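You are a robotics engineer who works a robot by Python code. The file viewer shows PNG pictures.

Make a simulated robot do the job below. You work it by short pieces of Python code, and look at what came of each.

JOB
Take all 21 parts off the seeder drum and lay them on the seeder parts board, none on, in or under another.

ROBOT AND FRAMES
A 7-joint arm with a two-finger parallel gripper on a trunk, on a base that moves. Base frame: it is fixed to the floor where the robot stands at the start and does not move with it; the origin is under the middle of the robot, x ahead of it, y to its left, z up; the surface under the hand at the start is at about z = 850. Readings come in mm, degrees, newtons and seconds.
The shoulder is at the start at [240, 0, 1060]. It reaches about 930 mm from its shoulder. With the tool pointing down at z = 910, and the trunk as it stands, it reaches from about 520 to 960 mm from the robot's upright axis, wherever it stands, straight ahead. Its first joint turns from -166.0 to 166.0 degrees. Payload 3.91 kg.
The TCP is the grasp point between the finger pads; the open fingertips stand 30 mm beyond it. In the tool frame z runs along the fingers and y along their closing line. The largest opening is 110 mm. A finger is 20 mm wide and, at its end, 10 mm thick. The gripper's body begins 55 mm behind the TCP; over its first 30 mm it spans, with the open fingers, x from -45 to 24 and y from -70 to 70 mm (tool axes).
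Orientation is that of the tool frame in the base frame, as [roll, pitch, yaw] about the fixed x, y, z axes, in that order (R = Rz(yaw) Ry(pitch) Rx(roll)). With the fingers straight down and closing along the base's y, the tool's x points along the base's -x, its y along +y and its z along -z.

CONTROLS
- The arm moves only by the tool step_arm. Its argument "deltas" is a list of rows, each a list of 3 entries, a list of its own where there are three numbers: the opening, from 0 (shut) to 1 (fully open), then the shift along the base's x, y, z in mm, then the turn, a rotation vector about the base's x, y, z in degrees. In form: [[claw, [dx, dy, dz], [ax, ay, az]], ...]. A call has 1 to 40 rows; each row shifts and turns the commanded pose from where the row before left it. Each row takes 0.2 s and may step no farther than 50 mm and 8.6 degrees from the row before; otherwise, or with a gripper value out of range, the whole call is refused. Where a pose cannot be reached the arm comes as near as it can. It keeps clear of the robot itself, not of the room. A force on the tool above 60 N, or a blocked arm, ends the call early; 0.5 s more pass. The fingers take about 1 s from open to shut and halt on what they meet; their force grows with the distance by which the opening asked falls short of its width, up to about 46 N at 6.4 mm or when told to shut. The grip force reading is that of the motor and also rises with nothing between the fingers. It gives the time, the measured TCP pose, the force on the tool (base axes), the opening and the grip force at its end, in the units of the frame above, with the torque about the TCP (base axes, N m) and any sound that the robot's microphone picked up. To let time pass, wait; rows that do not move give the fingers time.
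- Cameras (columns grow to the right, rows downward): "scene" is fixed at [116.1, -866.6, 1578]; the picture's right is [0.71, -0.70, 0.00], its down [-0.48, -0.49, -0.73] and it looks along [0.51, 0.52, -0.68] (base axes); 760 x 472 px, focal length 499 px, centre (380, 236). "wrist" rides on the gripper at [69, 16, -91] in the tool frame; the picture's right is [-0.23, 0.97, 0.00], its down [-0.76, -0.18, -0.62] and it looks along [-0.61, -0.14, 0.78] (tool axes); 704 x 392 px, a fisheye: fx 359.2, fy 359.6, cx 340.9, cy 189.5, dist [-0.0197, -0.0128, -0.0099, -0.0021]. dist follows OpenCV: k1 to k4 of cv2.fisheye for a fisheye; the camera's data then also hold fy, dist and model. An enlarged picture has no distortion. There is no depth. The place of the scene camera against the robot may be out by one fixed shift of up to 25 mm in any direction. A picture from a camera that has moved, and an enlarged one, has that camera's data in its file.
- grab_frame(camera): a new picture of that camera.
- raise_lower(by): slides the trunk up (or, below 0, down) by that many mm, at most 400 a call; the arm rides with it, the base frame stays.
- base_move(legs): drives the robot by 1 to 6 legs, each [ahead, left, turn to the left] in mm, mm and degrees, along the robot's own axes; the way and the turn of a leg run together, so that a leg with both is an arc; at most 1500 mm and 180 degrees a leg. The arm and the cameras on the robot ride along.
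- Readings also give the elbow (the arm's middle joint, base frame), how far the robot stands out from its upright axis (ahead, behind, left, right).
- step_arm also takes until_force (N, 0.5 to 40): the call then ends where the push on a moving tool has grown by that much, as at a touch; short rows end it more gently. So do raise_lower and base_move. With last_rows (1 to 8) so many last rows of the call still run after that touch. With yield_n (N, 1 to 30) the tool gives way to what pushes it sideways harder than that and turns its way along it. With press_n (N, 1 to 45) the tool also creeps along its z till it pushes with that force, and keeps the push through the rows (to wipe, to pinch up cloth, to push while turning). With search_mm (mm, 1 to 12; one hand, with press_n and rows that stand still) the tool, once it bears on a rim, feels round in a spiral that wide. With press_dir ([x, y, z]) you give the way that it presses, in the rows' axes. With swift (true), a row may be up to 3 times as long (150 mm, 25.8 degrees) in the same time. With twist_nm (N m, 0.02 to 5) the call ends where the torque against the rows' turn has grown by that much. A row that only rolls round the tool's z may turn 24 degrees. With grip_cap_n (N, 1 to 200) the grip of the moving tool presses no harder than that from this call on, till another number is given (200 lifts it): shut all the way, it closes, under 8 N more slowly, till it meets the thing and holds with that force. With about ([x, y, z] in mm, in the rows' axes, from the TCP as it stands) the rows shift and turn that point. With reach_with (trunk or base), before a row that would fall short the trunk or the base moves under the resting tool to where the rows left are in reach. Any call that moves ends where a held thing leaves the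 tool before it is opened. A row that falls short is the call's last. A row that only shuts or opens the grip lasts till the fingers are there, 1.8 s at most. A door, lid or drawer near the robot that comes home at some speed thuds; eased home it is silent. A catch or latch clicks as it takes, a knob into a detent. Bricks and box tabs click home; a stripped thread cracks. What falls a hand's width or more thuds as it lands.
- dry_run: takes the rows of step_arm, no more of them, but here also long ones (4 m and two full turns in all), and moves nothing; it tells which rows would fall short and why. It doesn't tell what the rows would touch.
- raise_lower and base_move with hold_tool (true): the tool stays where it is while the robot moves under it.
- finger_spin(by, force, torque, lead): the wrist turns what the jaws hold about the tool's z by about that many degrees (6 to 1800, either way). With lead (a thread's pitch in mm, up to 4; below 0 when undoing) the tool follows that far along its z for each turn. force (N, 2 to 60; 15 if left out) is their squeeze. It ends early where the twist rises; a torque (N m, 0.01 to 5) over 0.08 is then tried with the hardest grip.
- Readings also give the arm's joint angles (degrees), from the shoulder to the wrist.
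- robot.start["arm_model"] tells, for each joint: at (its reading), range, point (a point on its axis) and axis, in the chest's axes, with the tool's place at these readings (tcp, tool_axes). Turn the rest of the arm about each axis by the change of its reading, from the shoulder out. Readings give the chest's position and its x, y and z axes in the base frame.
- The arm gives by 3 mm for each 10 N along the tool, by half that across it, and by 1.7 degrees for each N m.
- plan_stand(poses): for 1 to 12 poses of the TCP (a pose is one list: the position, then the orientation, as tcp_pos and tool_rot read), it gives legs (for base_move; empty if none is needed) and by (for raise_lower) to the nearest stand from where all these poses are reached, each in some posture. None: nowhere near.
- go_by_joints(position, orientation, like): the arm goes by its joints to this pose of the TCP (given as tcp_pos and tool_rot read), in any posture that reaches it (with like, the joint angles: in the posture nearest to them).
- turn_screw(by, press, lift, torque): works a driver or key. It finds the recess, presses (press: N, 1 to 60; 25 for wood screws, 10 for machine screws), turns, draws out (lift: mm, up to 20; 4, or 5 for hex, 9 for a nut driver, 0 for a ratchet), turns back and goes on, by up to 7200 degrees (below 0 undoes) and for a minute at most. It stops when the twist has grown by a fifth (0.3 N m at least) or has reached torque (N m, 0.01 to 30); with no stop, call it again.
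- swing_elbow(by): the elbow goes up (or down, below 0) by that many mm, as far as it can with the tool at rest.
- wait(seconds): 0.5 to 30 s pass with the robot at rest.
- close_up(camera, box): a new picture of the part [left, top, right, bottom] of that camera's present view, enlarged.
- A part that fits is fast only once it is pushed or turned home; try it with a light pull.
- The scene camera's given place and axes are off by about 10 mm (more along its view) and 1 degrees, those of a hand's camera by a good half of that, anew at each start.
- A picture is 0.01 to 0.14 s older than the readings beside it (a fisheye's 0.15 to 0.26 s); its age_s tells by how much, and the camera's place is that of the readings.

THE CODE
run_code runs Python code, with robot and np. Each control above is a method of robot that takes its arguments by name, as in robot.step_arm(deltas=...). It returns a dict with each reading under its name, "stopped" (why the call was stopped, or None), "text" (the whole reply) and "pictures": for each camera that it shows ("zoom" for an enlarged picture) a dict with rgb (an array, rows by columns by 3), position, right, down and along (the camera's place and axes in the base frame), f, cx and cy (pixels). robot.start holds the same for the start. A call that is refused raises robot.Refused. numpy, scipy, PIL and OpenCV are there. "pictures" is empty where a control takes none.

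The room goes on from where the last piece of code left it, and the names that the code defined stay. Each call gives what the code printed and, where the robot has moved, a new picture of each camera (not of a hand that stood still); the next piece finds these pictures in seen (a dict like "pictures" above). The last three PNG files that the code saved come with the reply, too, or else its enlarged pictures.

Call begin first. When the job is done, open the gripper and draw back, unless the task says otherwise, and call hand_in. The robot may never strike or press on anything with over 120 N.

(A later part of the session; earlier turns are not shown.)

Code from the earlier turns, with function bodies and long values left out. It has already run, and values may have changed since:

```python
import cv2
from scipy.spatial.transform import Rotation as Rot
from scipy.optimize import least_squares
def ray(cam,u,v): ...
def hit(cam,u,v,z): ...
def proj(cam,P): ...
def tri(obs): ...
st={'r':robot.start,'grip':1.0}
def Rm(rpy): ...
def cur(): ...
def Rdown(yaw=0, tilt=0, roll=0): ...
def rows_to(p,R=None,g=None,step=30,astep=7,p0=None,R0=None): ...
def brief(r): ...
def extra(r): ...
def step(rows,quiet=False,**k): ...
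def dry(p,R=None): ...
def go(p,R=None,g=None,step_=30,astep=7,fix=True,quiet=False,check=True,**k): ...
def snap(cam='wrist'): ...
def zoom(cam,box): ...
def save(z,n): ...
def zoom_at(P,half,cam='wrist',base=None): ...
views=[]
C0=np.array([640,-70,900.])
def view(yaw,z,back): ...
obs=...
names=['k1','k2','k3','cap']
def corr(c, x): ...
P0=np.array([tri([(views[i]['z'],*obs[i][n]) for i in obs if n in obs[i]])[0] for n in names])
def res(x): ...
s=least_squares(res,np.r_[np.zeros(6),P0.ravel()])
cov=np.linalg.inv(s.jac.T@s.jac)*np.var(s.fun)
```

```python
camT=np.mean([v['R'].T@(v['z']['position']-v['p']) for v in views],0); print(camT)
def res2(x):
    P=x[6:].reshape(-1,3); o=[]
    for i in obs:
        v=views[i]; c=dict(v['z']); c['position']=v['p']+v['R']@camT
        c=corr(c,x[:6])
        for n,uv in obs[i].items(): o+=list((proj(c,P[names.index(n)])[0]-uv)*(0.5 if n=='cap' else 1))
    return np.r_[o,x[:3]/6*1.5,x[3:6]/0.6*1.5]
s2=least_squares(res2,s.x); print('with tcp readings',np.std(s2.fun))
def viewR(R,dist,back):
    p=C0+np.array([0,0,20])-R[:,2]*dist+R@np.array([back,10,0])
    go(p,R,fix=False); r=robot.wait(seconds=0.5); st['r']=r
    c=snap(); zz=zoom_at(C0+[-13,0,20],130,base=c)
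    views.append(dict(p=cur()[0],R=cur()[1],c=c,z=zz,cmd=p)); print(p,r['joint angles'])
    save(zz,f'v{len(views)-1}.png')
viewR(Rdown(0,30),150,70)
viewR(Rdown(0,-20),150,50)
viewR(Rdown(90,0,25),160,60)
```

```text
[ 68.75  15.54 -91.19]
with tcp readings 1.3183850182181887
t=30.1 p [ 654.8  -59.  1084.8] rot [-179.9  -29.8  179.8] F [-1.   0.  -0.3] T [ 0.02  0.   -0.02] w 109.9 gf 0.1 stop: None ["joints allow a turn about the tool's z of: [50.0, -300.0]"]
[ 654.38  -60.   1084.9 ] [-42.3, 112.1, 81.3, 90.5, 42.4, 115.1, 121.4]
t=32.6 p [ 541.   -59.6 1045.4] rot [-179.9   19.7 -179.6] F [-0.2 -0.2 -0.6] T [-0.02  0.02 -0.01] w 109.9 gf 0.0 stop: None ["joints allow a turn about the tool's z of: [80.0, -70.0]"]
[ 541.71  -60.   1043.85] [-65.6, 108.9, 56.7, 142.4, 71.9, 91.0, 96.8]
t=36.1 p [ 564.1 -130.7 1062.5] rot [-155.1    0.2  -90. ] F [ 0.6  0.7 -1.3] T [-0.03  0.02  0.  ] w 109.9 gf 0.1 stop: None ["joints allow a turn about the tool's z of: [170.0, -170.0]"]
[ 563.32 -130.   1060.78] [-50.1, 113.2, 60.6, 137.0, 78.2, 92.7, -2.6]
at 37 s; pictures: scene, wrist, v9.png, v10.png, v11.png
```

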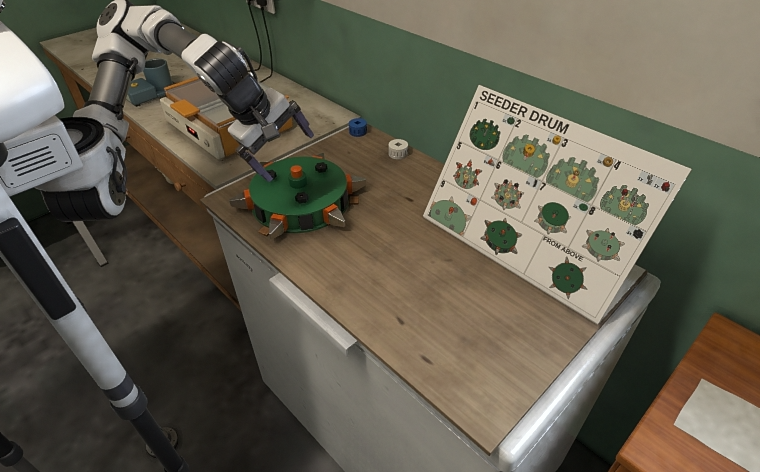

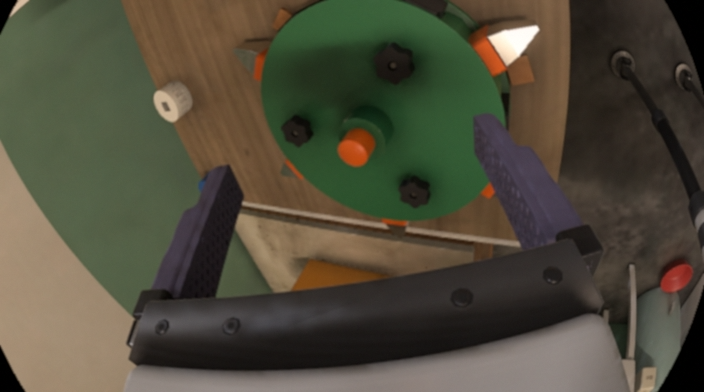

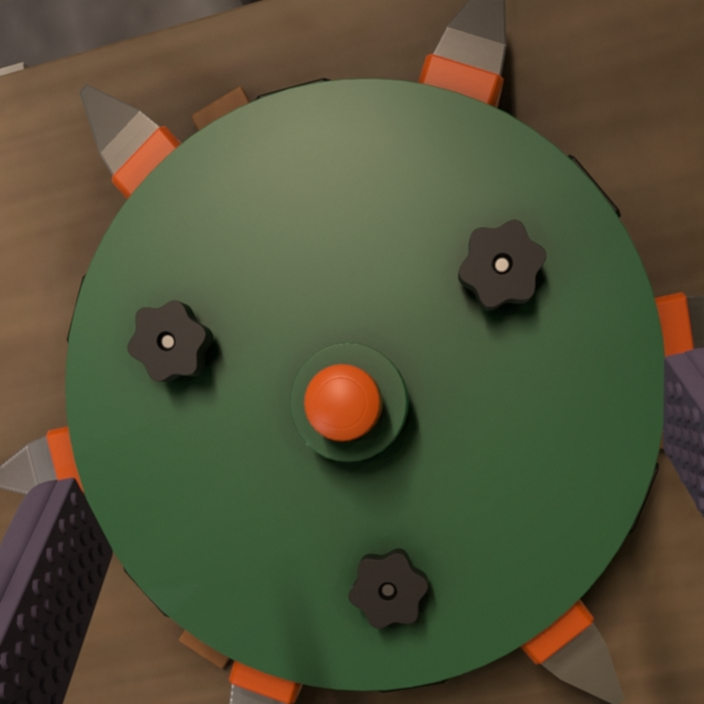

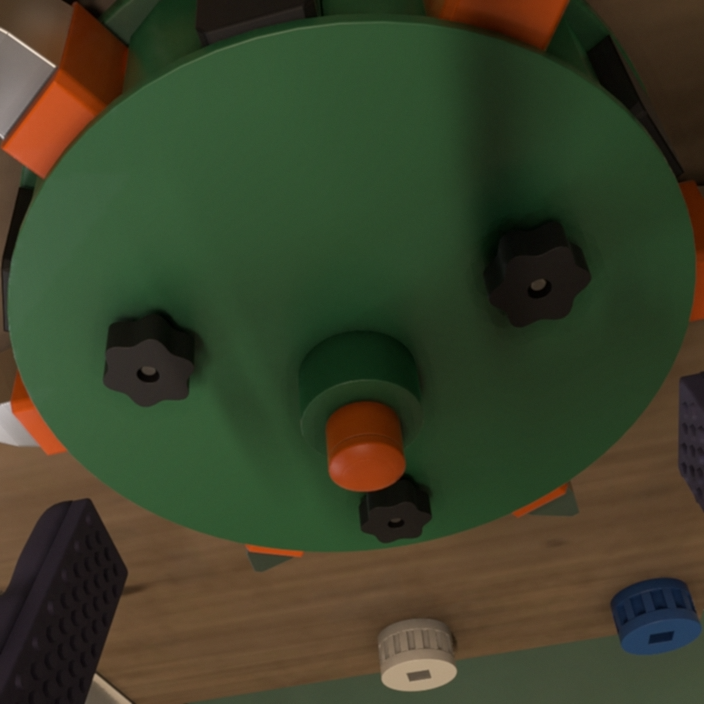

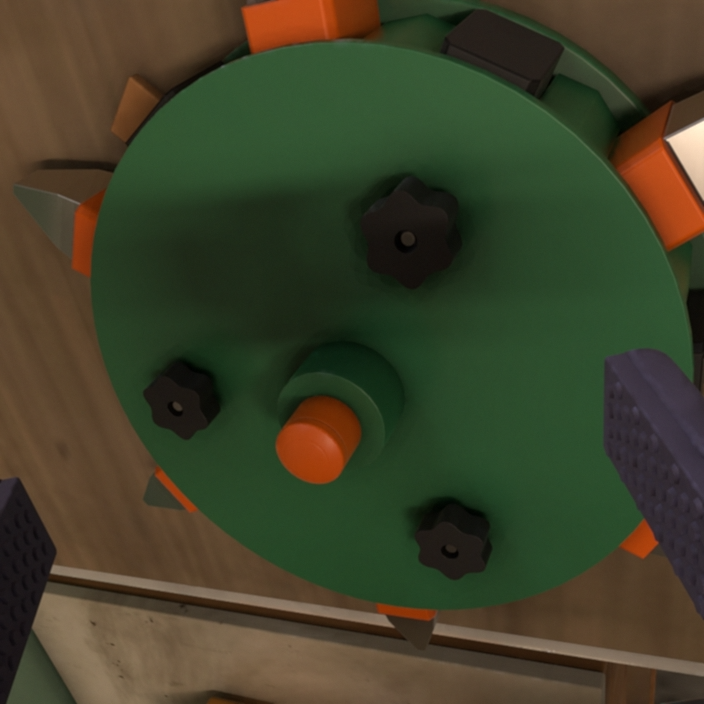

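```python
obs[9]=dict(k1=(502,265),k2=(166.5,342),k3=(388,591),cap=(341,402))
obs[10]=dict(k1=(539,287),k2=(148,374),k3=(395,523),cap=(367,466))
obs[11]=dict(k1=(451,551),k2=(405,240),k3=(176,408),cap=(311,452))
camT=np.mean([v['R'].T@(v['z']['position']-v['p']) for v in views],0); print(camT, np.std([v['R'].T@(v['z']['position']-v['p']) for v in views],0))
def avgcam(c,p,R):
    d=dict(c); d['position']=0.5*(np.array(c['position'])+p+R@camT); return d
N=len(obs)
def res3(x):
    P=x[6:18].reshape(-1,3); o=[]; nv=x[18:].reshape(N,6)
    for i in obs:
        v=views[i]; c=corr(avgcam(v['z'],v['p'],v['R']),x[:6]+nv[i])
        for n,uv in obs[i].items(): o+=list((proj(c,P[names.index(n)])[0]-uv)*(0.4 if n=='cap' else 1)/0.6)
    return np.r_[o,x[:3]/8,x[3:6]/0.6,(nv[:,:3]/0.5).ravel(),(nv[:,3:]/0.08).ravel()]
s3=least_squares(res3,np.r_[s.x,np.zeros(6*N)])
print(s3.x[:6],s3.x[6:18].reshape(-1,3),np.std(s3.fun))
cov=np.linalg.inv(s3.jac.T@s3.jac); print(np.sqrt(np.diag(cov))[:18])
print(s3.x[18:].reshape(N,6))
CAL=s3.x[:6].copy(); K=dict(zip(names,s3.x[6:18].reshape(-1,3)))
Cc=(K['k1']+K['k2']+K['k3'])/3; print(Cc,[ (np.linalg.norm(K[n]-Cc),np.degrees(np.arctan2(*(K[n]-Cc)[1::-1]))) for n in names[:3]])
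```

```text
[ 68.8   15.37 -91.24] [1.32 0.92 0.85]
[ -5.16  -5.61 -16.35   0.32   0.17   0.16] [[ 592.41  -15.11  928.1 ]
 [ 592.76 -131.88  928.08]
 [ 693.55  -73.39  927.93]
 [ 626.19  -73.38  951.69]] 0.5427350616235024
[0.86 0.77 1.7  0.11 0.21 0.27 0.47 0.47 0.88 0.51 0.49 0.88 0.39 0.37 0.89 0.27 0.26 0.92]
[[ 0.21 -0.59 -0.23  0.05  0.04 -0.01]
 [ 0.04  0.06  0.59 -0.    0.01 -0.04]
 [-0.02  0.22  0.18 -0.03  0.02 -0.05]
 [ 0.03  0.03 -0.14 -0.02 -0.    0.03]
 [ 0.41 -0.07 -0.22  0.01  0.04  0.03]
 [ 0.19 -0.1   0.15  0.01  0.03 -0.01]
 [-0.02  0.46  0.11 -0.05 -0.    0.02]
 [ 0.02 -0.13 -0.74  0.01  0.02  0.  ]
 [ 0.1   0.33 -0.22 -0.03  0.02 -0.02]
 [-0.18 -0.01  0.17  0.   -0.02  0.  ]
 [-0.81  0.01  0.05  0.02 -0.09 -0.  ]
 [ 0.02 -0.22  0.21  0.05 -0.06  0.04]]
[626.24 -73.46 928.04] [(np.float64(67.45029417082867), np.float64(120.10668599936784)), (np.float64(67.33049828397108), np.float64(-119.81480685934939)), (np.float64(67.31055440819597), np.float64(0.05760392184302352))]
at 37 s; pictures: none, as the robot has not moved
```

```python
def vc(i):
    v=views[i]; return corr(avgcam(v['z'],v['p'],v['R']),CAL+(s3.x[18:].reshape(N,6)[i] if i<N else 0))
def circ(c,r,z,n=90):
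    a=np.linspace(0,2*np.pi,n); return np.stack([c[0]+r*np.cos(a),c[1]+r*np.sin(a),np.full(n,z)],1)
def draw(cam,polys,col=(255,255,0),img=None):
    im=(cam['rgb'] if img is None else img).copy()
    for P in polys:
        uv=proj(cam,P)
        if len(uv)==1: cv2.circle(im,tuple(np.round(uv[0]).astype(int).tolist()),3,col,1,cv2.LINE_AA)
        else: cv2.polylines(im,[np.round(uv*16).astype(np.int32)],False,col,1,cv2.LINE_AA,4)
    return im
def fitcirc(pts,x0,c=None):
    def f(x):
        o=[]
        for i,l in pts.items():
            cam=vc(i)
            for u,v in l:
                P=hit(cam,u,v,x[1]); cc=Cc[:2] if c is None else c
                o.append(np.linalg.norm(P[:2]-cc)-x[0])
        return o
    r=least_squares(f,x0); return r.x,np.round(r.fun,1)
print('cover',fitcirc({9:[(66,385),(370,79),(370,690),(664,370)],10:[(350,21),(350,551),(9,290),(695,260)],4:[(380,133),(380,628),(92,375)],0:[(340,25),(340,592),(34,310),(646,300)]},[105,910]))
print('hub top',fitcirc({9:[(291,402),(408,402),(350,343),(350,461)],10:[(360,379),(300,420),(421,420)],4:[(378,426),(326,465),(433,465)],6:[(383,347),(309,405),(457,405)]},[20,930]))
print('hub bottom',fitcirc({10:[(358,330)],4:[(377,393)],6:[(383,313)],7:[(330,351)]},[20,910]))
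print('cap top',fitcirc({9:[(304,402),(381,402)],10:[(367,491),(329,465),(405,465)],4:[(381,526),(347,497),(415,497)],6:[(385,490),(337,447),(433,447)]},[12,950]))
v=views[8]; cam=corr(avgcam(v['c'],v['p'],v['R']),CAL)
def fingers(p,R,w):
    L=[]
    for sg in (1,-1):
        y=sg*w/2; L.append(np.array([[10,y,-10],[10,y,30],[-10,y,30],[-10,y,-10]])@R.T+p)
        L.append(np.array([[10,y,30],[10,y+sg*10,30],[-10,y+sg*10,30],[-10,y,30]])@R.T+p)
    return L
im=cv2.resize(cam['rgb'],None,fx=2,fy=2,interpolation=cv2.INTER_CUBIC)
c2=dict(cam); c2['f']*=2;c2['fy']*=2;c2['cx']=c2['cx']*2+.5;c2['cy']=c2['cy']*2+.5
save(draw(c2,fingers(v['p'],v['R'],110),img=im),'a.png')
```

```text
cover (array([108.82, 912.29]), array([ 0.1,  0.4,  0. , -0.2, -0.2, -0.7, -0.4,  0.1, -0. ,  0.8,  0.3, -0.1, -0. , -0.3,  0.4]))
hub top (array([ 19.65, 934.56]), array([-0.4,  0.6,  0.2, -0.2,  0.4,  0.3, -0.6, -1. , -0.2,  0.3, -0. ,  0.3,  0.3]))
hub bottom (array([ 19.07, 912.24]), array([-0.1,  0.1, -0.2,  0.1]))
cap top (array([ 12.02, 952.52]), array([ 0. ,  0.3, -0.3, -0.2, -0.1,  0.3, -0.1, -0.1,  0.2,  0.1, -0. ]))
at 37 s; pictures: a.png
```

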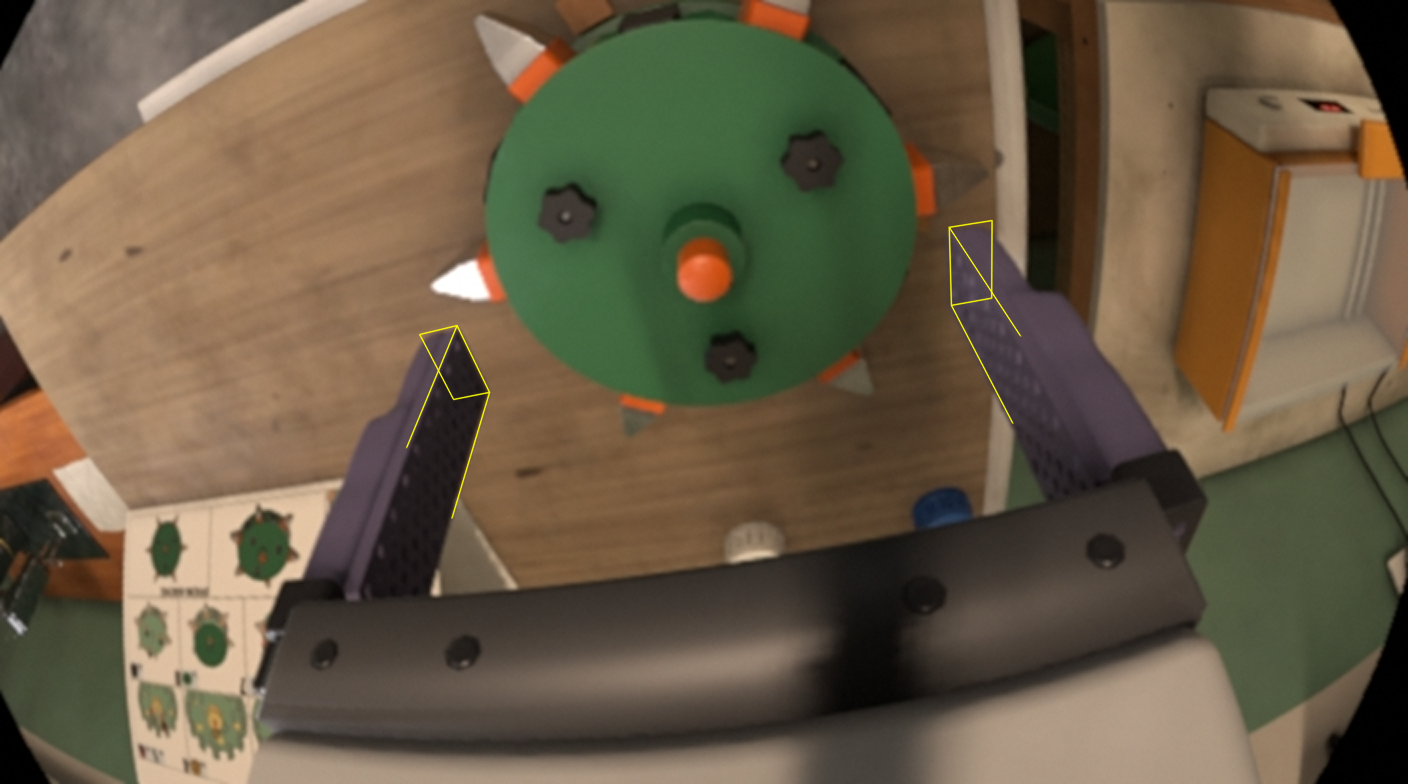

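```python
cmd={'p':None,'R':None}
def wcam(c=None):
    c=c or snap(); p,R=cur(); return corr(avgcam(c,p,R),CAL)
def wzoom(P,half=80):
    c=wcam(); u,v=proj(c,P)[0]
    z=zoom('wrist',[max(0,u-half),max(0,v-half),min(704,u+half),min(392,v+half)])
    return wcam(z)
def ortho(cam,x0,x1,y0,y1,z,s=2.0):
    # top view, x up, y left
    xs=np.arange(x1,x0,-1/s); ys=np.arange(y1,y0,-1/s)
    X,Y=np.meshgrid(xs,ys,indexing='ij'); P=np.stack([X.ravel(),Y.ravel(),np.full(X.size,z)],1)
    uv=proj(cam,P).astype(np.float32).reshape(len(xs),len(ys),2)
    return cv2.remap(cam['rgb'],uv[...,0],uv[...,1],cv2.INTER_CUBIC)
def grid(im,x0,x1,y0,y1,s,d=50):
    im=im.copy()
    for x in range(int(np.ceil(x0/d)*d),int(x1),d):
        r=int(round((x1-x)*s)); cv2.line(im,(0,r),(12,r),(255,255,0),1); cv2.putText(im,str(x),(14,r+4),0,0.4,(255,255,0),1,cv2.LINE_AA)
        for y in range(int(np.ceil(y0/d)*d),int(y1),d):
            c=int(round((y1-y)*s)); cv2.drawMarker(im,(c,r),(255,255,0),cv2.MARKER_CROSS,5)
    for y in range(int(np.ceil(y0/d)*d),int(y1),d):
        c=int(round((y1-y)*s)); cv2.putText(im,str(y),(c-14,12),0,0.4,(255,255,0),1,cv2.LINE_AA)
    return im
go((600,-400,1120),Rdown(0,15),fix=False)
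st['r']=robot.wait(seconds=0.5)
B1=wcam(); save(grid(ortho(B1,400,1000,-820,120,850,1.3),400,1000,-820,120,1.3),'a.png')
go((600,-350,920),Rdown(0),g=0.0,fix=False)
r=step([[0,[0,0,-5],[0,0,0]]]*12,until_force=3)
st['r']=robot.wait(seconds=0.5); brief(st['r'])
step([[0,[0,0,20],[0,0,0]]]*3)
```

```text
t=39.8 p [ 597.4 -400.4 1118.3] rot [-180.   -14.8  179.8] F [-0.4  0.   0. ] T [ 0.02 -0.02  0.02] w 109.9 gf 0.1 stop: None ["joints allow a turn about the tool's z of: [80.0, -270.0]"]
t=42.1 p [ 601.5 -350.3  920.8] rot [-179.9   -0.2  179.9] F [ 0.9  0.3 -0.3] T [ 0.02 -0.01 -0.03] w 0.0 gf 32.4 stop: None ["joints allow a turn about the tool's z of: [80.0, -260.0]"]
t=44.1 p [ 602.7 -349.   892.5] rot [-179.9   -0.3  179.9] F [-0.5  0.9  1.5] T [-0.01 -0.02  0.  ] w 0.0 gf 33.0 stop: stopped in row 8: the force on the tool changed by as much as was asked; the commanded pose now lies on the row's line, as far along as the tool got ["joints allow a turn about the tool's z of: [80.0, -260.0]", "stopped in row 8: the force on the tool changed by as much as was asked; the commanded pose now lies on the row's line, as far along as the tool got"]
t=44.6 p [ 602.8 -349.   892.5] rot [-179.9   -0.3  179.9] F [-0.6  0.6  0.6] T [0.02 0.01 0.  ] w 0.0 gf 32.6 stop: None ['mean force: [-0.29, 0.11, 0.64]']
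t=45.6 p [ 603.4 -347.3  952.6] rot [-179.9   -0.3  179.9] F [ 0.6 -0.4 -0.5] T [-0.01  0.02  0.  ] w 0.0 gf 33.2 stop: None ["joints allow a turn about the tool's z of: [80.0, -260.0]"]
at 46 s; pictures: scene, wrist, a.png
```

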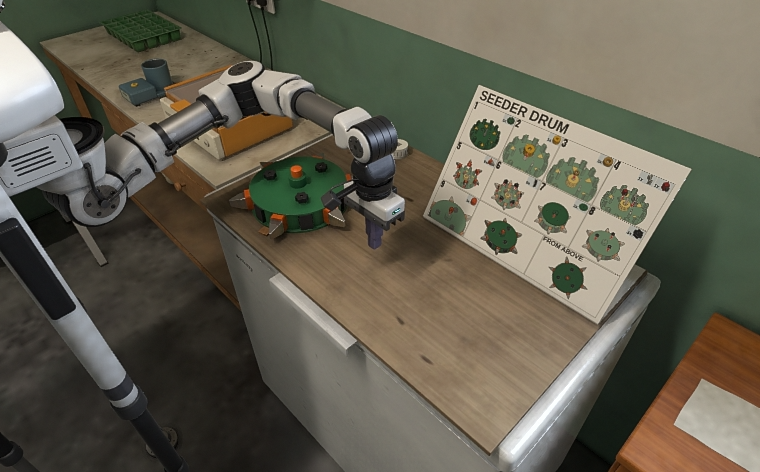

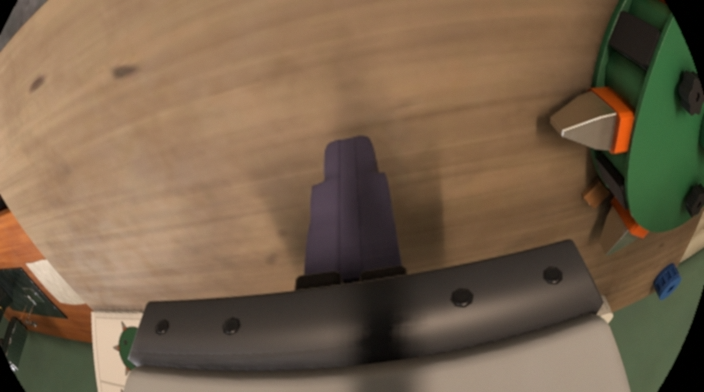

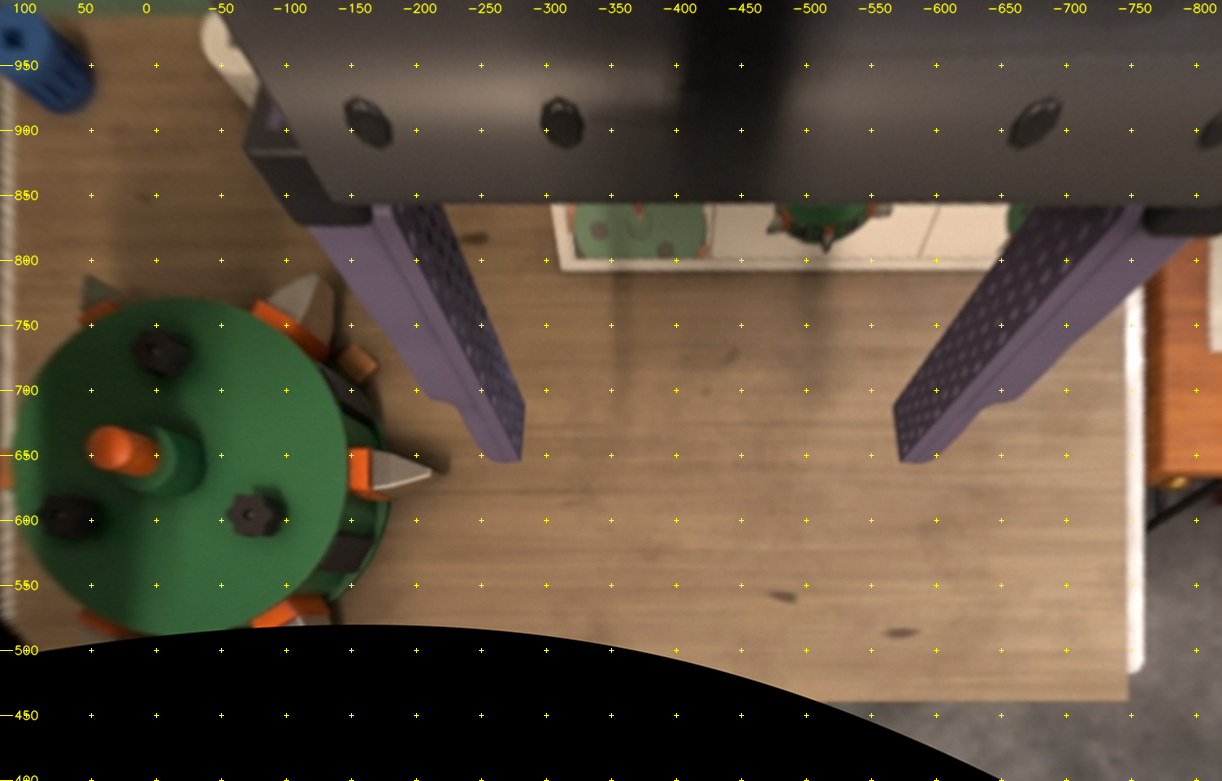

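```python
print(st['r']['text'])
B2=wcam()
def refine(cam,P,z=856):
    o=ortho(cam,P[0]-25,P[0]+25,P[1]-35,P[1]+35,z,2.0).astype(float).mean(2)
    o=cv2.GaussianBlur(o,(0,0),2); w=np.clip(np.percentile(o,8)-o,0,None)
    r,c=np.indices(o.shape); X=P[0]+25-(w*r).sum()/w.sum()/2; Y=P[1]+35-(w*c).sum()/w.sum()/2
    return proj(cam,[X,Y,z])[0]
for uv2,P in [((125,71),(541,-482)),((37,83),(513,-573))]:
    a=refine(B1,P); b=refine(B2,hit(B2,*uv2,856)); print(a,b,tri([(B1,*a),(B2,*b)]))
step([[0,[0,0,-25],[0,0,0]]]*2)
r=step([[0,[0,0,-2],[0,0,0]]]*15,until_force=6)
st['r']=robot.wait(seconds=0.5); brief(st['r'])
step([[0,[0,0,20],[0,0,0]]]*3)
```

```text
time_s: 45.6
tcp_pos: [603.4, -347.3, 952.6]
tool_rot: [-179.9, -0.3, 179.9]
contact_force: [0.6, -0.4, -0.5]
ft_torque: [-0.01, 0.02, 0.0]
width: 0.0
finger_force: 33.2
joint angles: [-7.6, 99.3, 83.7, 101.0, 79.4, 94.2, 85.7]
elbow: [595.6, 13.4, 1123.2]
joints allow a turn about the tool's z of: [80.0, -260.0]
trunk travel left (down, up): [-577.0, 106.0]
robot x, y, heading: [-0.6, -1.3, 0.1]
stands out: [675.0, 340.0, 340.0, 404.0]
chest position: [140.3, -0.4, 1061.4]
chest axes: [[1.0, 0.0, 0.0001], [0.0, 1.0, 0.0], [-0.0001, 0.0, 1.0]]
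[275.15  60.86] [124.24  71.51] (array([ 542.75, -478.98,  861.92]), array([0.93, 0.93]))
[196.66  59.68] [36.53 82.57] (array([ 514.52, -566.66,  861.78]), array([0.67, 0.67]))
t=46.4 p [ 604.2 -347.5  900.7] rot [-180.    -0.3  179.9] F [-0.5 -0.4 -0.3] T [ 0.02 -0.03  0.  ] w 0.0 gf 33.0 stop: None ["joints allow a turn about the tool's z of: [80.0, -260.0]"]
t=48.5 p [ 603.9 -348.6  891.5] rot [-179.9   -0.3  179.9] F [-0.4 -0.6  0.3] T [-0.01 -0.04 -0.02] w 0.0 gf 33.4 stop: stopped in row 8: the force on the tool changed by as much as was asked; the commanded pose now lies on the row's line, as far along as the tool got ["joints allow a turn about the tool's z of: [80.0, -260.0]", "stopped in row 8: the force on the tool changed by as much as was asked; the commanded pose now lies on the row's line, as far along as the tool got"]
t=49.1 p [ 602. -350.  893.] rot [-179.9   -0.3  179.9] F [0.6 0.8 0.3] T [0.02 0.   0.02] w 0.0 gf 32.3 stop: None ['mean force: [0.37, -0.11, 0.48]']
t=50.1 p [ 602.3 -348.8  950.4] rot [-179.9   -0.3  179.9] F [-0.1 -0.5  0. ] T [0.02 0.   0.  ] w 0.0 gf 33.0 stop: None ["joints allow a turn about the tool's z of: [80.0, -260.0]"]
at 50 s; pictures: scene, wrist
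```

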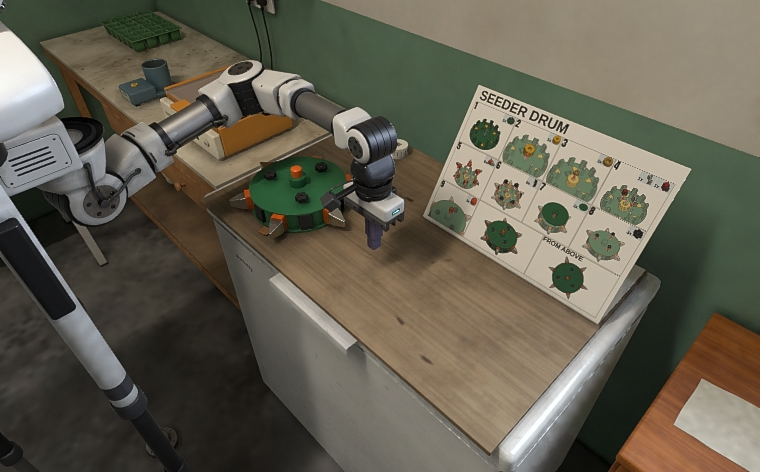

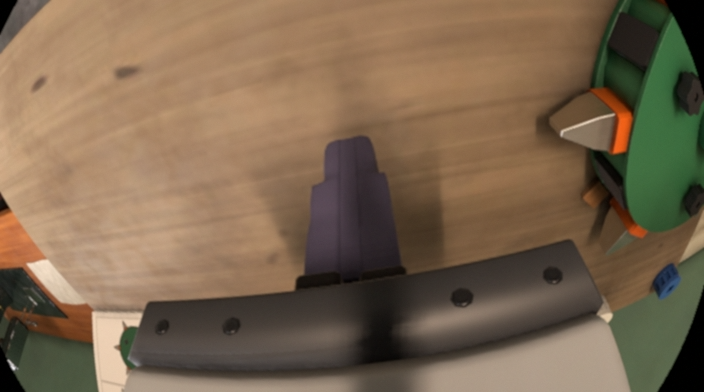

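```python
ZB=862.0
for i,b in enumerate([[580,222,650,268],[425,192,490,235],[465,115,560,175]]):
    save(zoom('scene',b),f's{i}.png')
```

```text
at 50 s; pictures: s0.png, s1.png, s2.png
```

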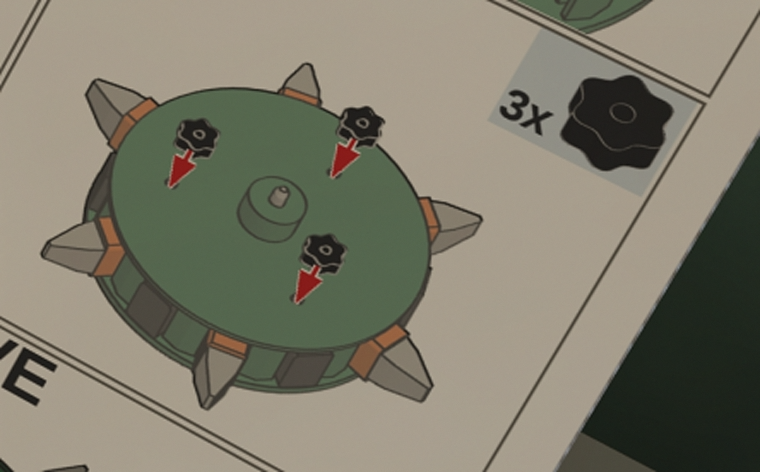

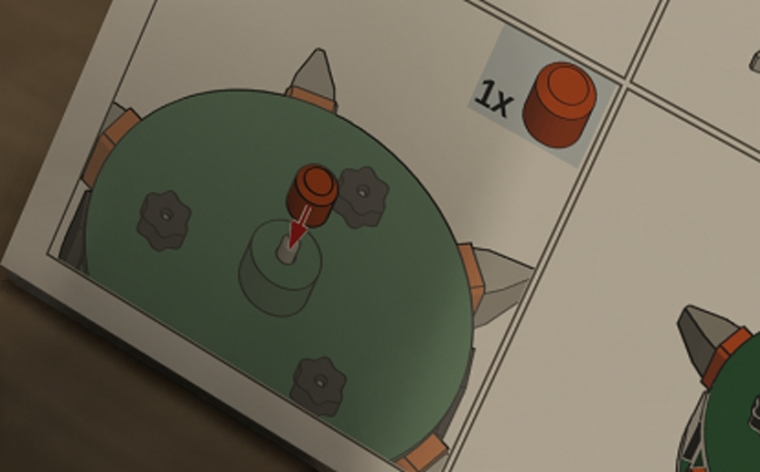

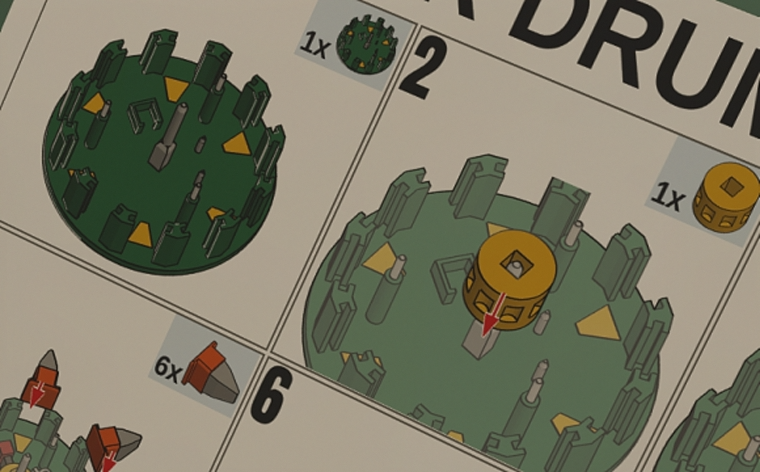

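```python
E={'p':cur()[0].copy(),'R':Rdown(0)}
def upd(r,p,R,d=None,gain=0.3):
    m=np.array(r['tcp_pos']); Rmeas=Rm(r['tool_rot'])
    p=np.array(p,float)
    if r['stopped']:
        if d is not None and np.linalg.norm(d)>0:
            u=d/np.linalg.norm(d); p=p+u*((m-p)@u)
            if np.linalg.norm(m-p)>4: p=m.copy()
        else: p=m.copy()
        R=Rmeas if np.linalg.norm(Rot.from_matrix(Rmeas@R.T).as_rotvec(degrees=True))>1.5 else R
    elif np.linalg.norm(r['contact_force'])<4:
        e=m-p
        p=p+(e if np.linalg.norm(e)>5 else gain*e)
        rv=Rot.from_matrix(Rmeas@R.T).as_rotvec()
        R=Rot.from_rotvec(rv*(1 if np.linalg.norm(rv)>0.03 else gain)).as_matrix()@R
    E['p']=p;E['R']=R
def brief(r):
    ex=[l for l in extra(r) if not l.startswith(('joints allow','stopped in'))]
    print('t=%.0f'%r['time_s'],'p',np.array(r['tcp_pos']),'rot',np.array(r['tool_rot']),'F',np.array(r['contact_force']),'T',np.array(r['ft_torque']),'w',r['width'],'gf',r['finger_force'],('STOP: '+r['stopped'][:90]) if r['stopped'] else '', ex if ex else '')
def mv(p=None,R=None,w=None,s=30,a=7,still=0,quiet=False,check=True,**k):
    p=E['p'].copy() if p is None else np.array(p,float); R=E['R'] if R is None else R
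    g=st['grip'] if w is None else float(np.clip(w/110,0,1))
    rows=rows_to(p,R,g,s,a,E['p'],E['R']); d=p-E['p']
    if check and (np.linalg.norm(d)>15 or len(rows)>1 and np.linalg.norm(rows[0][2])>1):
        dr=robot.dry_run(deltas=rows_to(p,R,g,45,8.4,E['p'],E['R'])[:40])
        if 'every row is in reach' not in dr['text']: raise RuntimeError('dry: '+dr['text'])
    rows+=[[g,[0,0,0],[0,0,0]]]*still
    r=step(rows,quiet=True,**k) if False else None
    for i in range(0,len(rows),40):
        r=robot.step_arm(deltas=rows[i:i+40],**k); st['r']=r; st['grip']=g
        if r['stopped']: break
    upd(r,p,R,d)
    if not quiet or r['stopped']: brief(r)
    return r
def dz(d,**k): return mv(E['p']+[0,0,d],**k)
def grip(w,cap=None,n=3,quiet=False):
    k={} if cap is None else dict(grip_cap_n=cap)
    g=float(np.clip(w/110,0,1))
    r=robot.step_arm(deltas=[[g,[0,0,0],[0,0,0]]]*n,**k); st['r']=r; st['grip']=g
    if r['stopped']: upd(r,E['p'],E['R'])
    if not quiet: brief(r)
    return r
def wait(t=0.5,quiet=False):
    r=robot.wait(seconds=t); st['r']=r
    if not quiet: brief(r)
    return r
def wcam(c=None):
    c=c or snap(); p,R=cur(); d=dict(c)
    pe=E['p'] if np.linalg.norm(E['p']-p)<3 else p
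    d['position']=(np.array(c['position'])+(p+R@camT)+(pe+R@camT))/3
    return corr(d,CAL)
Cc=np.array([626.2,-73.4,0])
def P_(r,ang,z): return np.array([Cc[0]+r*np.cos(np.radians(ang)),Cc[1]+r*np.sin(np.radians(ang)),z])
mv((602,-349,1030),w=44)
mv((Cc[0],Cc[1],1030))
mv((Cc[0],Cc[1],990),s=15)
mv((Cc[0],Cc[1],967.5),s=5,until_force=5)
wait()
z=wzoom(P_(0,0,945),70); save(draw(z,fingers(E['p'],E['R'],st['r']['width'])+[circ(Cc,12,951),circ(Cc,19.5,934.5)]),'a.png')
```

```text
t=51 p [ 601.6 -349.2 1029.1] rot [-179.9   -0.3  179.9] F [ 0.   0.8 -0.4] T [0.   0.   0.01] w 43.9 gf 0.1  
t=54 p [ 624.2  -70.  1031.5] rot [-179.8   -0.3  179.9] F [ 0.3 -0.2  1. ] T [ 0.01 -0.01  0.03] w 43.9 gf 0.2  
t=55 p [626.4 -72.8 991.7] rot [-179.9   -0.3  179.9] F [-0.2 -0.3  0.6] T [0.01 0.03 0.02] w 43.9 gf 0.0  
t=56 p [626.7 -72.9 968.9] rot [-179.9   -0.3  179.9] F [-0.1  0.  -0.9] T [ 0.01 -0.01  0.01] w 43.9 gf 0.1  
t=56 p [626.6 -72.8 969.3] rot [-179.9   -0.3  179.9] F [ 0.3  0.2 -0.5] T [ 0.02  0.02 -0.02] w 43.9 gf 0.1  ['mean force: [0.12, 0.0, 0.07]']
at 56 s; pictures: scene, wrist, a.png
```

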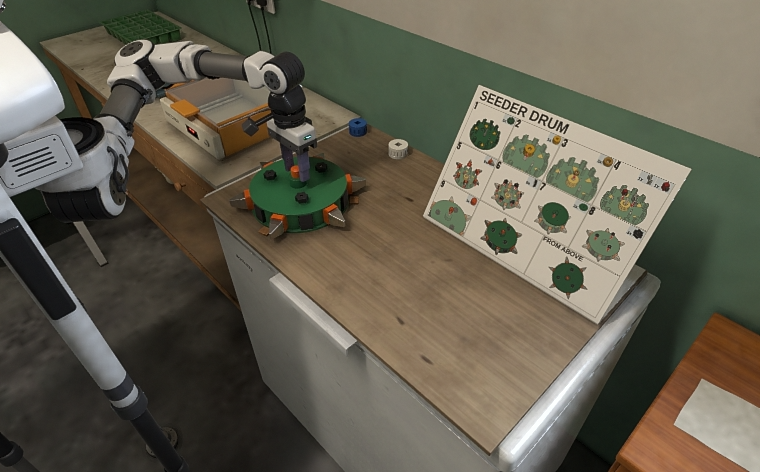

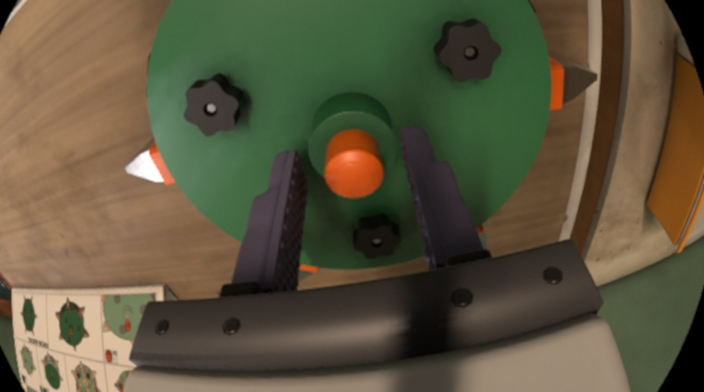

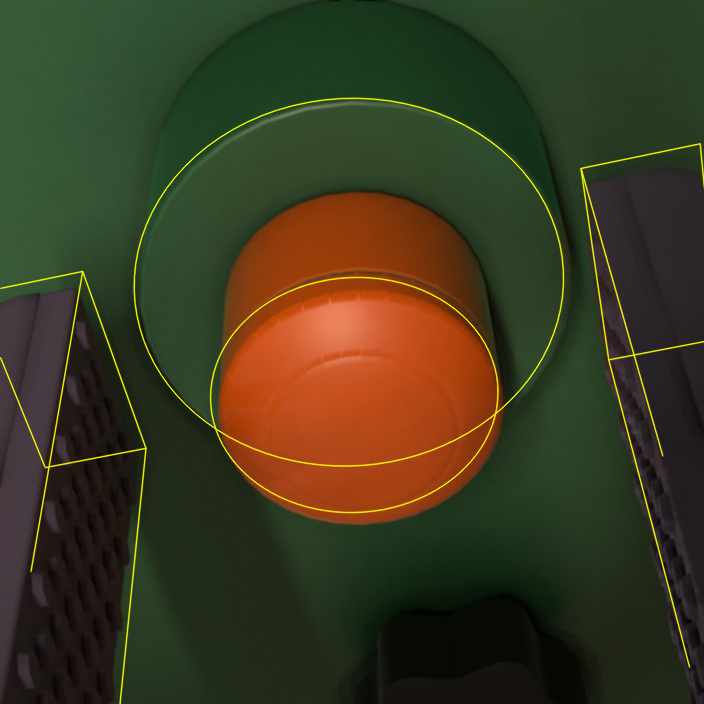

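```python
dz(-1,quiet=True)
grip(0,cap=25,n=4)
dz(6,s=1,until_force=8)
wait()
save(zoom('scene',[220,140,380,245]),'a.png')
```

```text
t=59 p [626.4 -73.1 967. ] rot [-180.    -0.3 -180. ] F [ 0.1  4.2 -0.7] T [ 0.02  0.   -0.03] w 23.0 gf 21.8  ['mean force: [0.08, 1.98, 0.26]']
t=61 p [626.5 -73.5 967.4] rot [-180.    -0.3 -180. ] F [0.1 0.7 0. ] T [ 0.02 -0.01  0.  ] w 23.0 gf 22.1 STOP: stopped in row 6: the force on the tool changed by as much as was asked; the commanded pos ['heard: pop']
t=61 p [626.8 -73.6 967.4] rot [ 180.    -0.3 -179.8] F [-1.1  2.4  0.1] T [0.03 0.07 0.01] w 23.0 gf 21.6  ['mean force: [-0.6, 1.25, -0.11]']
at 61 s; pictures: scene, wrist, a.png
```

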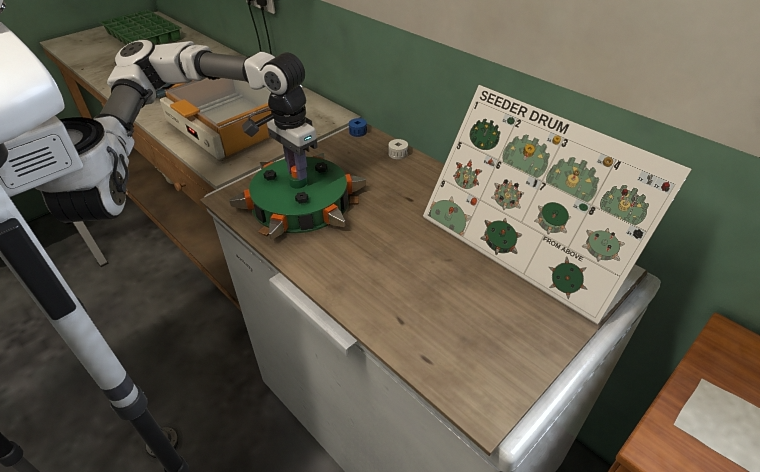

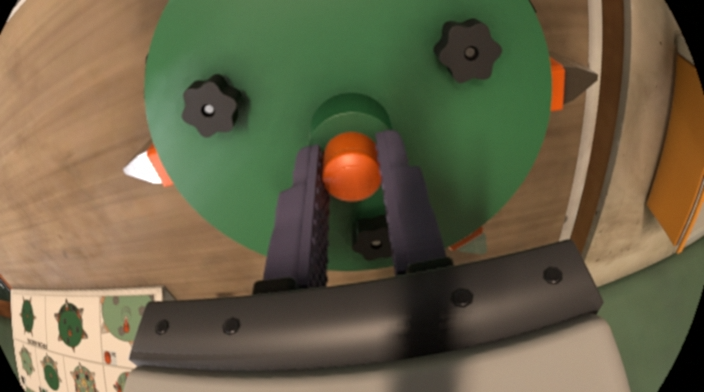

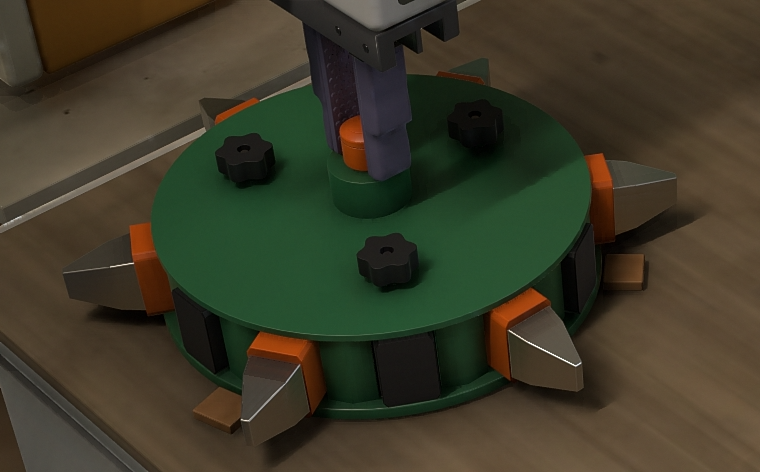

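```python
dz(24,s=2,until_force=10)
wait()
save(zoom('scene',[220,140,380,245]),'a.png')
```

```text
t=64 p [626.7 -73.2 991. ] rot [-179.9   -0.2 -179.8] F [0.2 0.3 0.2] T [0.   0.   0.01] w 23.0 gf 21.6  
t=65 p [626.8 -73.2 991. ] rot [ 180.    -0.2 -179.8] F [-0.6 -0.1 -0.7] T [-0.02  0.01 -0.02] w 23.0 gf 22.1  ['mean force: [-0.07, 0.07, -0.17]']
at 65 s; pictures: scene, wrist, a.png
```

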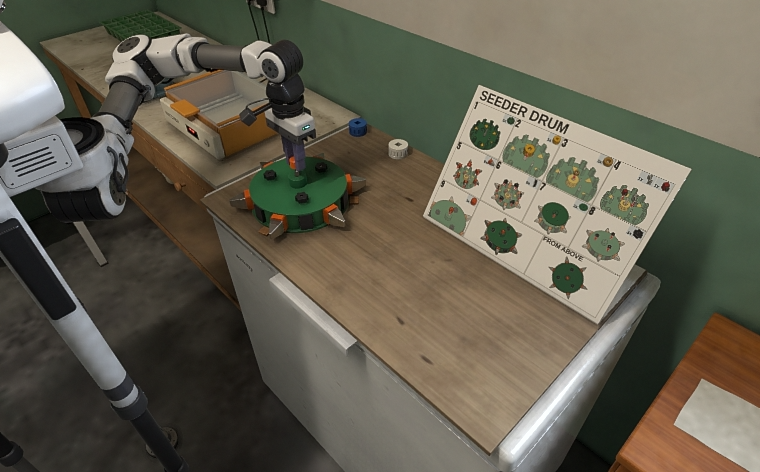

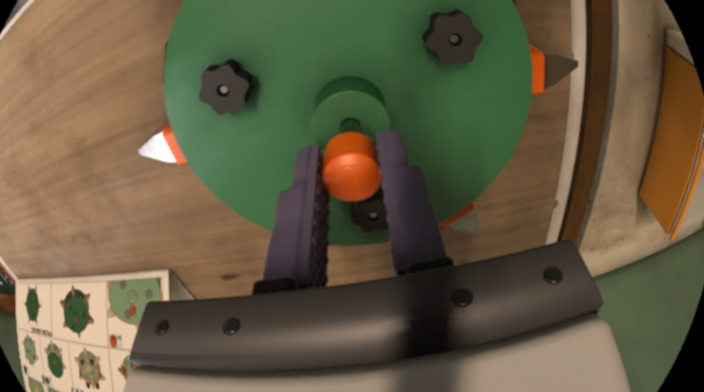

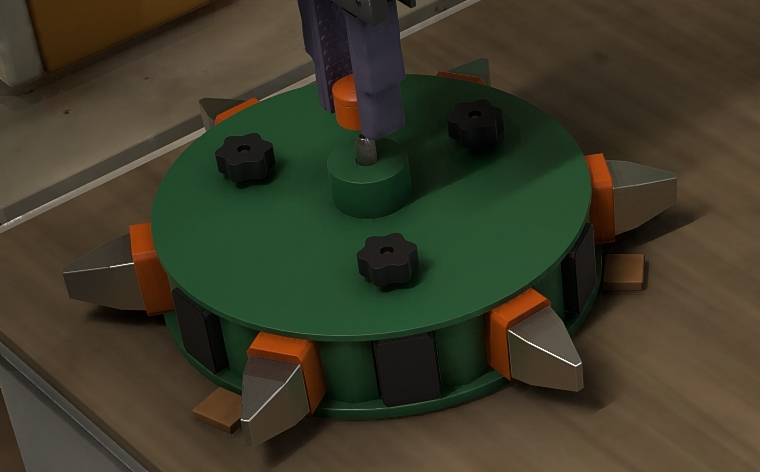

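```python
ZS=1030
placed={}
def place(name,xy,off,R=None,zs=ZS,opn=12,s=30):
    # off: height of the TCP over the part's underside
    if E['p'][2]<zs-1: mv((E['p'][0],E['p'][1],zs),s=20,quiet=True)
    w0=st['r']['width']
    r=mv((xy[0],xy[1],zs),R,s=s,a=6,quiet=True)
    if r['stopped'] or abs(r['width']-w0)>2: raise RuntimeError('carry %s %s'%(w0,r['width']))
    r=mv((xy[0],xy[1],ZB+off+30),s=20,quiet=True)
    if r['stopped']: raise RuntimeError('descent')
    r=mv((xy[0],xy[1],ZB+off+6),s=5,until_force=5,quiet=True)
    if r['stopped']: raise RuntimeError('early touch')
    r=mv((xy[0],xy[1],ZB+off-6),s=1,until_force=3,quiet=True)
    if not r['stopped']: brief(r); raise RuntimeError('no touch')
    print('touch at',E['p'][2],'expected',ZB+off)
    w=st['r']['width']
    grip(w+opn,n=4)
    placed[name]=np.array(xy)
    dz(20,s=5,quiet=True)
    dz(50,s=20,quiet=True)
place('cap',(745,-275),32.5,Rdown(0))
save(wzoom((745,-275,870),90),'a.png')
```

```text
t=74 p [ 745.9 -276.1  890.9] rot [ 180.    -0.2 -179.8] F [-0.3  0.8  0.2] T [ 0.   -0.01 -0.01] w 23.0 gf 21.8 STOP: stopped in row 11: the force on the tool changed by as much as was asked; the commanded po 
touch at 890.9141949559187 expected 894.5
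t=75 p [ 745.9 -276.1  890.9] rot [ 180.    -0.2 -179.8] F [-0.8  0.6  0. ] T [0.03 0.02 0.01] w 35.0 gf 0.0  ['mean force: [0.13, 0.07, 0.0]']
at 77 s; pictures: scene, wrist, a.png
```

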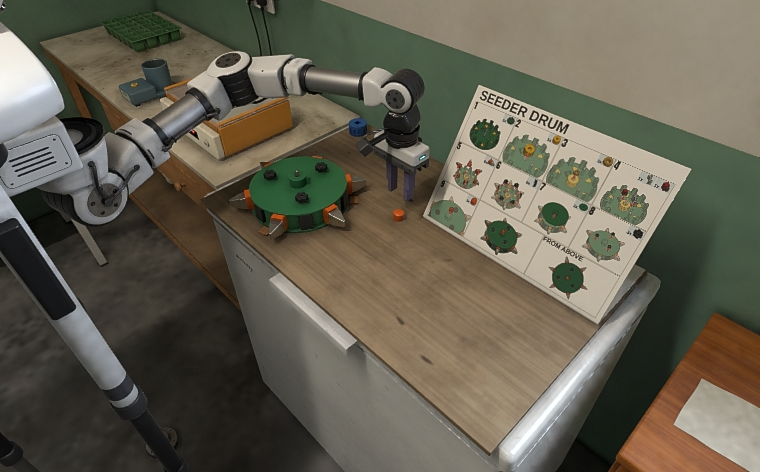

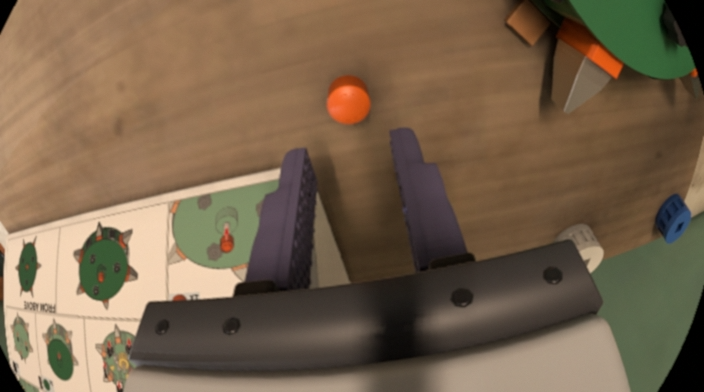

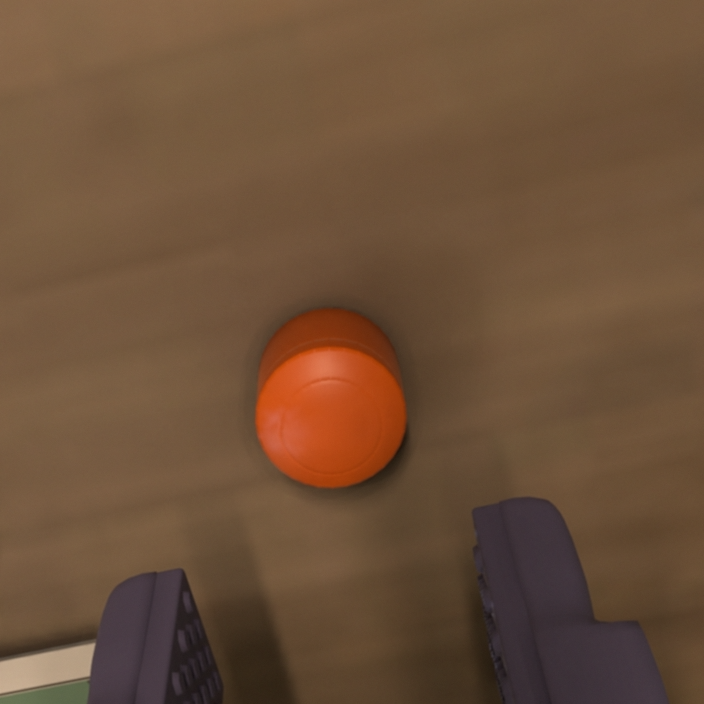

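```python
ims=[]
KA={}
for n,vi in [('k1',7),('k2',6),('k3',5)]:
    P=K[n]; o=ortho(vc(vi),P[0]-25,P[0]+25,P[1]-25,P[1]+25,928,8)
    m=((o[...,1].astype(int)-o[...,0])<6)
    ang=np.arange(0,360,2); rr=[]
    for a in ang:
        rs=np.arange(5,24,0.1); x=rs*np.cos(np.radians(a)); y=rs*np.sin(np.radians(a))
        vals=m[((25-x)*8).astype(int),((25-y)*8).astype(int)]
        rr.append(rs[np.argmin(vals)])
    rr=np.array(rr); c=(rr*np.exp(6j*np.radians(ang))).sum(); KA[n]=np.degrees(np.angle(c))/6
    print(n,'lobe at',KA[n],np.percentile(rr,[5,50,95]))
    ims.append(grid(o,P[0]-25,P[0]+25,P[1]-25,P[1]+25,8,10))
save(np.hstack(ims),'a.png')
```

```text
k1 lobe at 28.37459140561054 [11.89 13.9  16.1 ]
k2 lobe at 29.755701092971393 [11.8 13.6 15.4]
k3 lobe at -27.6172092052488 [11.6 14.  18.6]
at 77 s; pictures: a.png
```

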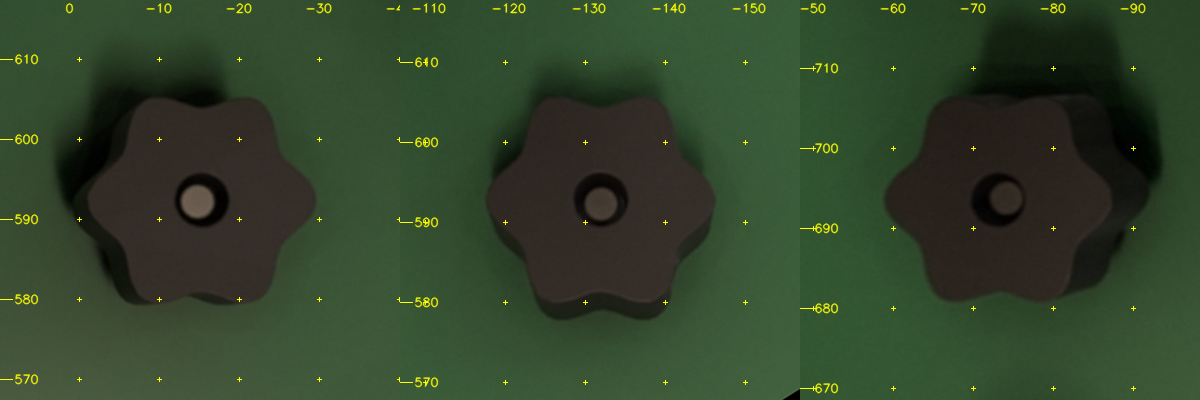

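```python
def approach(xy,ztcp,R,w,zs=ZS,show=None):
    if E['p'][2]<zs-1: mv((E['p'][0],E['p'][1],zs),s=25,quiet=True)
    mv((xy[0],xy[1],zs),R,w=w,quiet=True)
    mv((xy[0],xy[1],min(zs,ztcp+45)),R,s=15,quiet=True)
    mv((xy[0],xy[1],min(zs,ztcp+35)),R,s=5,quiet=True)
    r=mv((xy[0],xy[1],ztcp),R,s=4,until_force=4)
    if r['stopped']: raise RuntimeError('touch on the way down')
approach(K['k2'],945,Rdown(30),42)
grip(0,cap=30,n=4)
dz(7,s=1,until_force=10)
wait()
save(zoom('scene',[220,140,380,245]),'a.png')
```

```text
t=84 p [ 591.8 -132.9  944.8] rot [ 179.9    0.3 -150.1] F [-0.3  0.1  0.2] T [0.   0.   0.03] w 42.2 gf 0.0  
t=86 p [ 591.8 -132.4  944.7] rot [ 180.    -0.3 -150.2] F [0.7 0.6 0. ] T [ 0.01 -0.03  0.  ] w 27.6 gf 26.4  ['mean force: [-0.33, 0.68, -0.09]']
t=87 p [ 591.8 -132.5  944.7] rot [ 180.    -0.3 -150.2] F [0.  0.  0.5] T [ 0.03 -0.01  0.  ] w 27.6 gf 26.7 STOP: stopped in row 5: the force on the tool changed by as much as was asked; the commanded pos 
t=88 p [ 591.8 -132.5  944.7] rot [ 180.    -0.3 -150.2] F [0.5 0.8 0.2] T [-0.03  0.04  0.  ] w 27.6 gf 27.2  ['mean force: [0.08, 0.52, 0.08]']
at 88 s; pictures: scene, wrist, a.png
```

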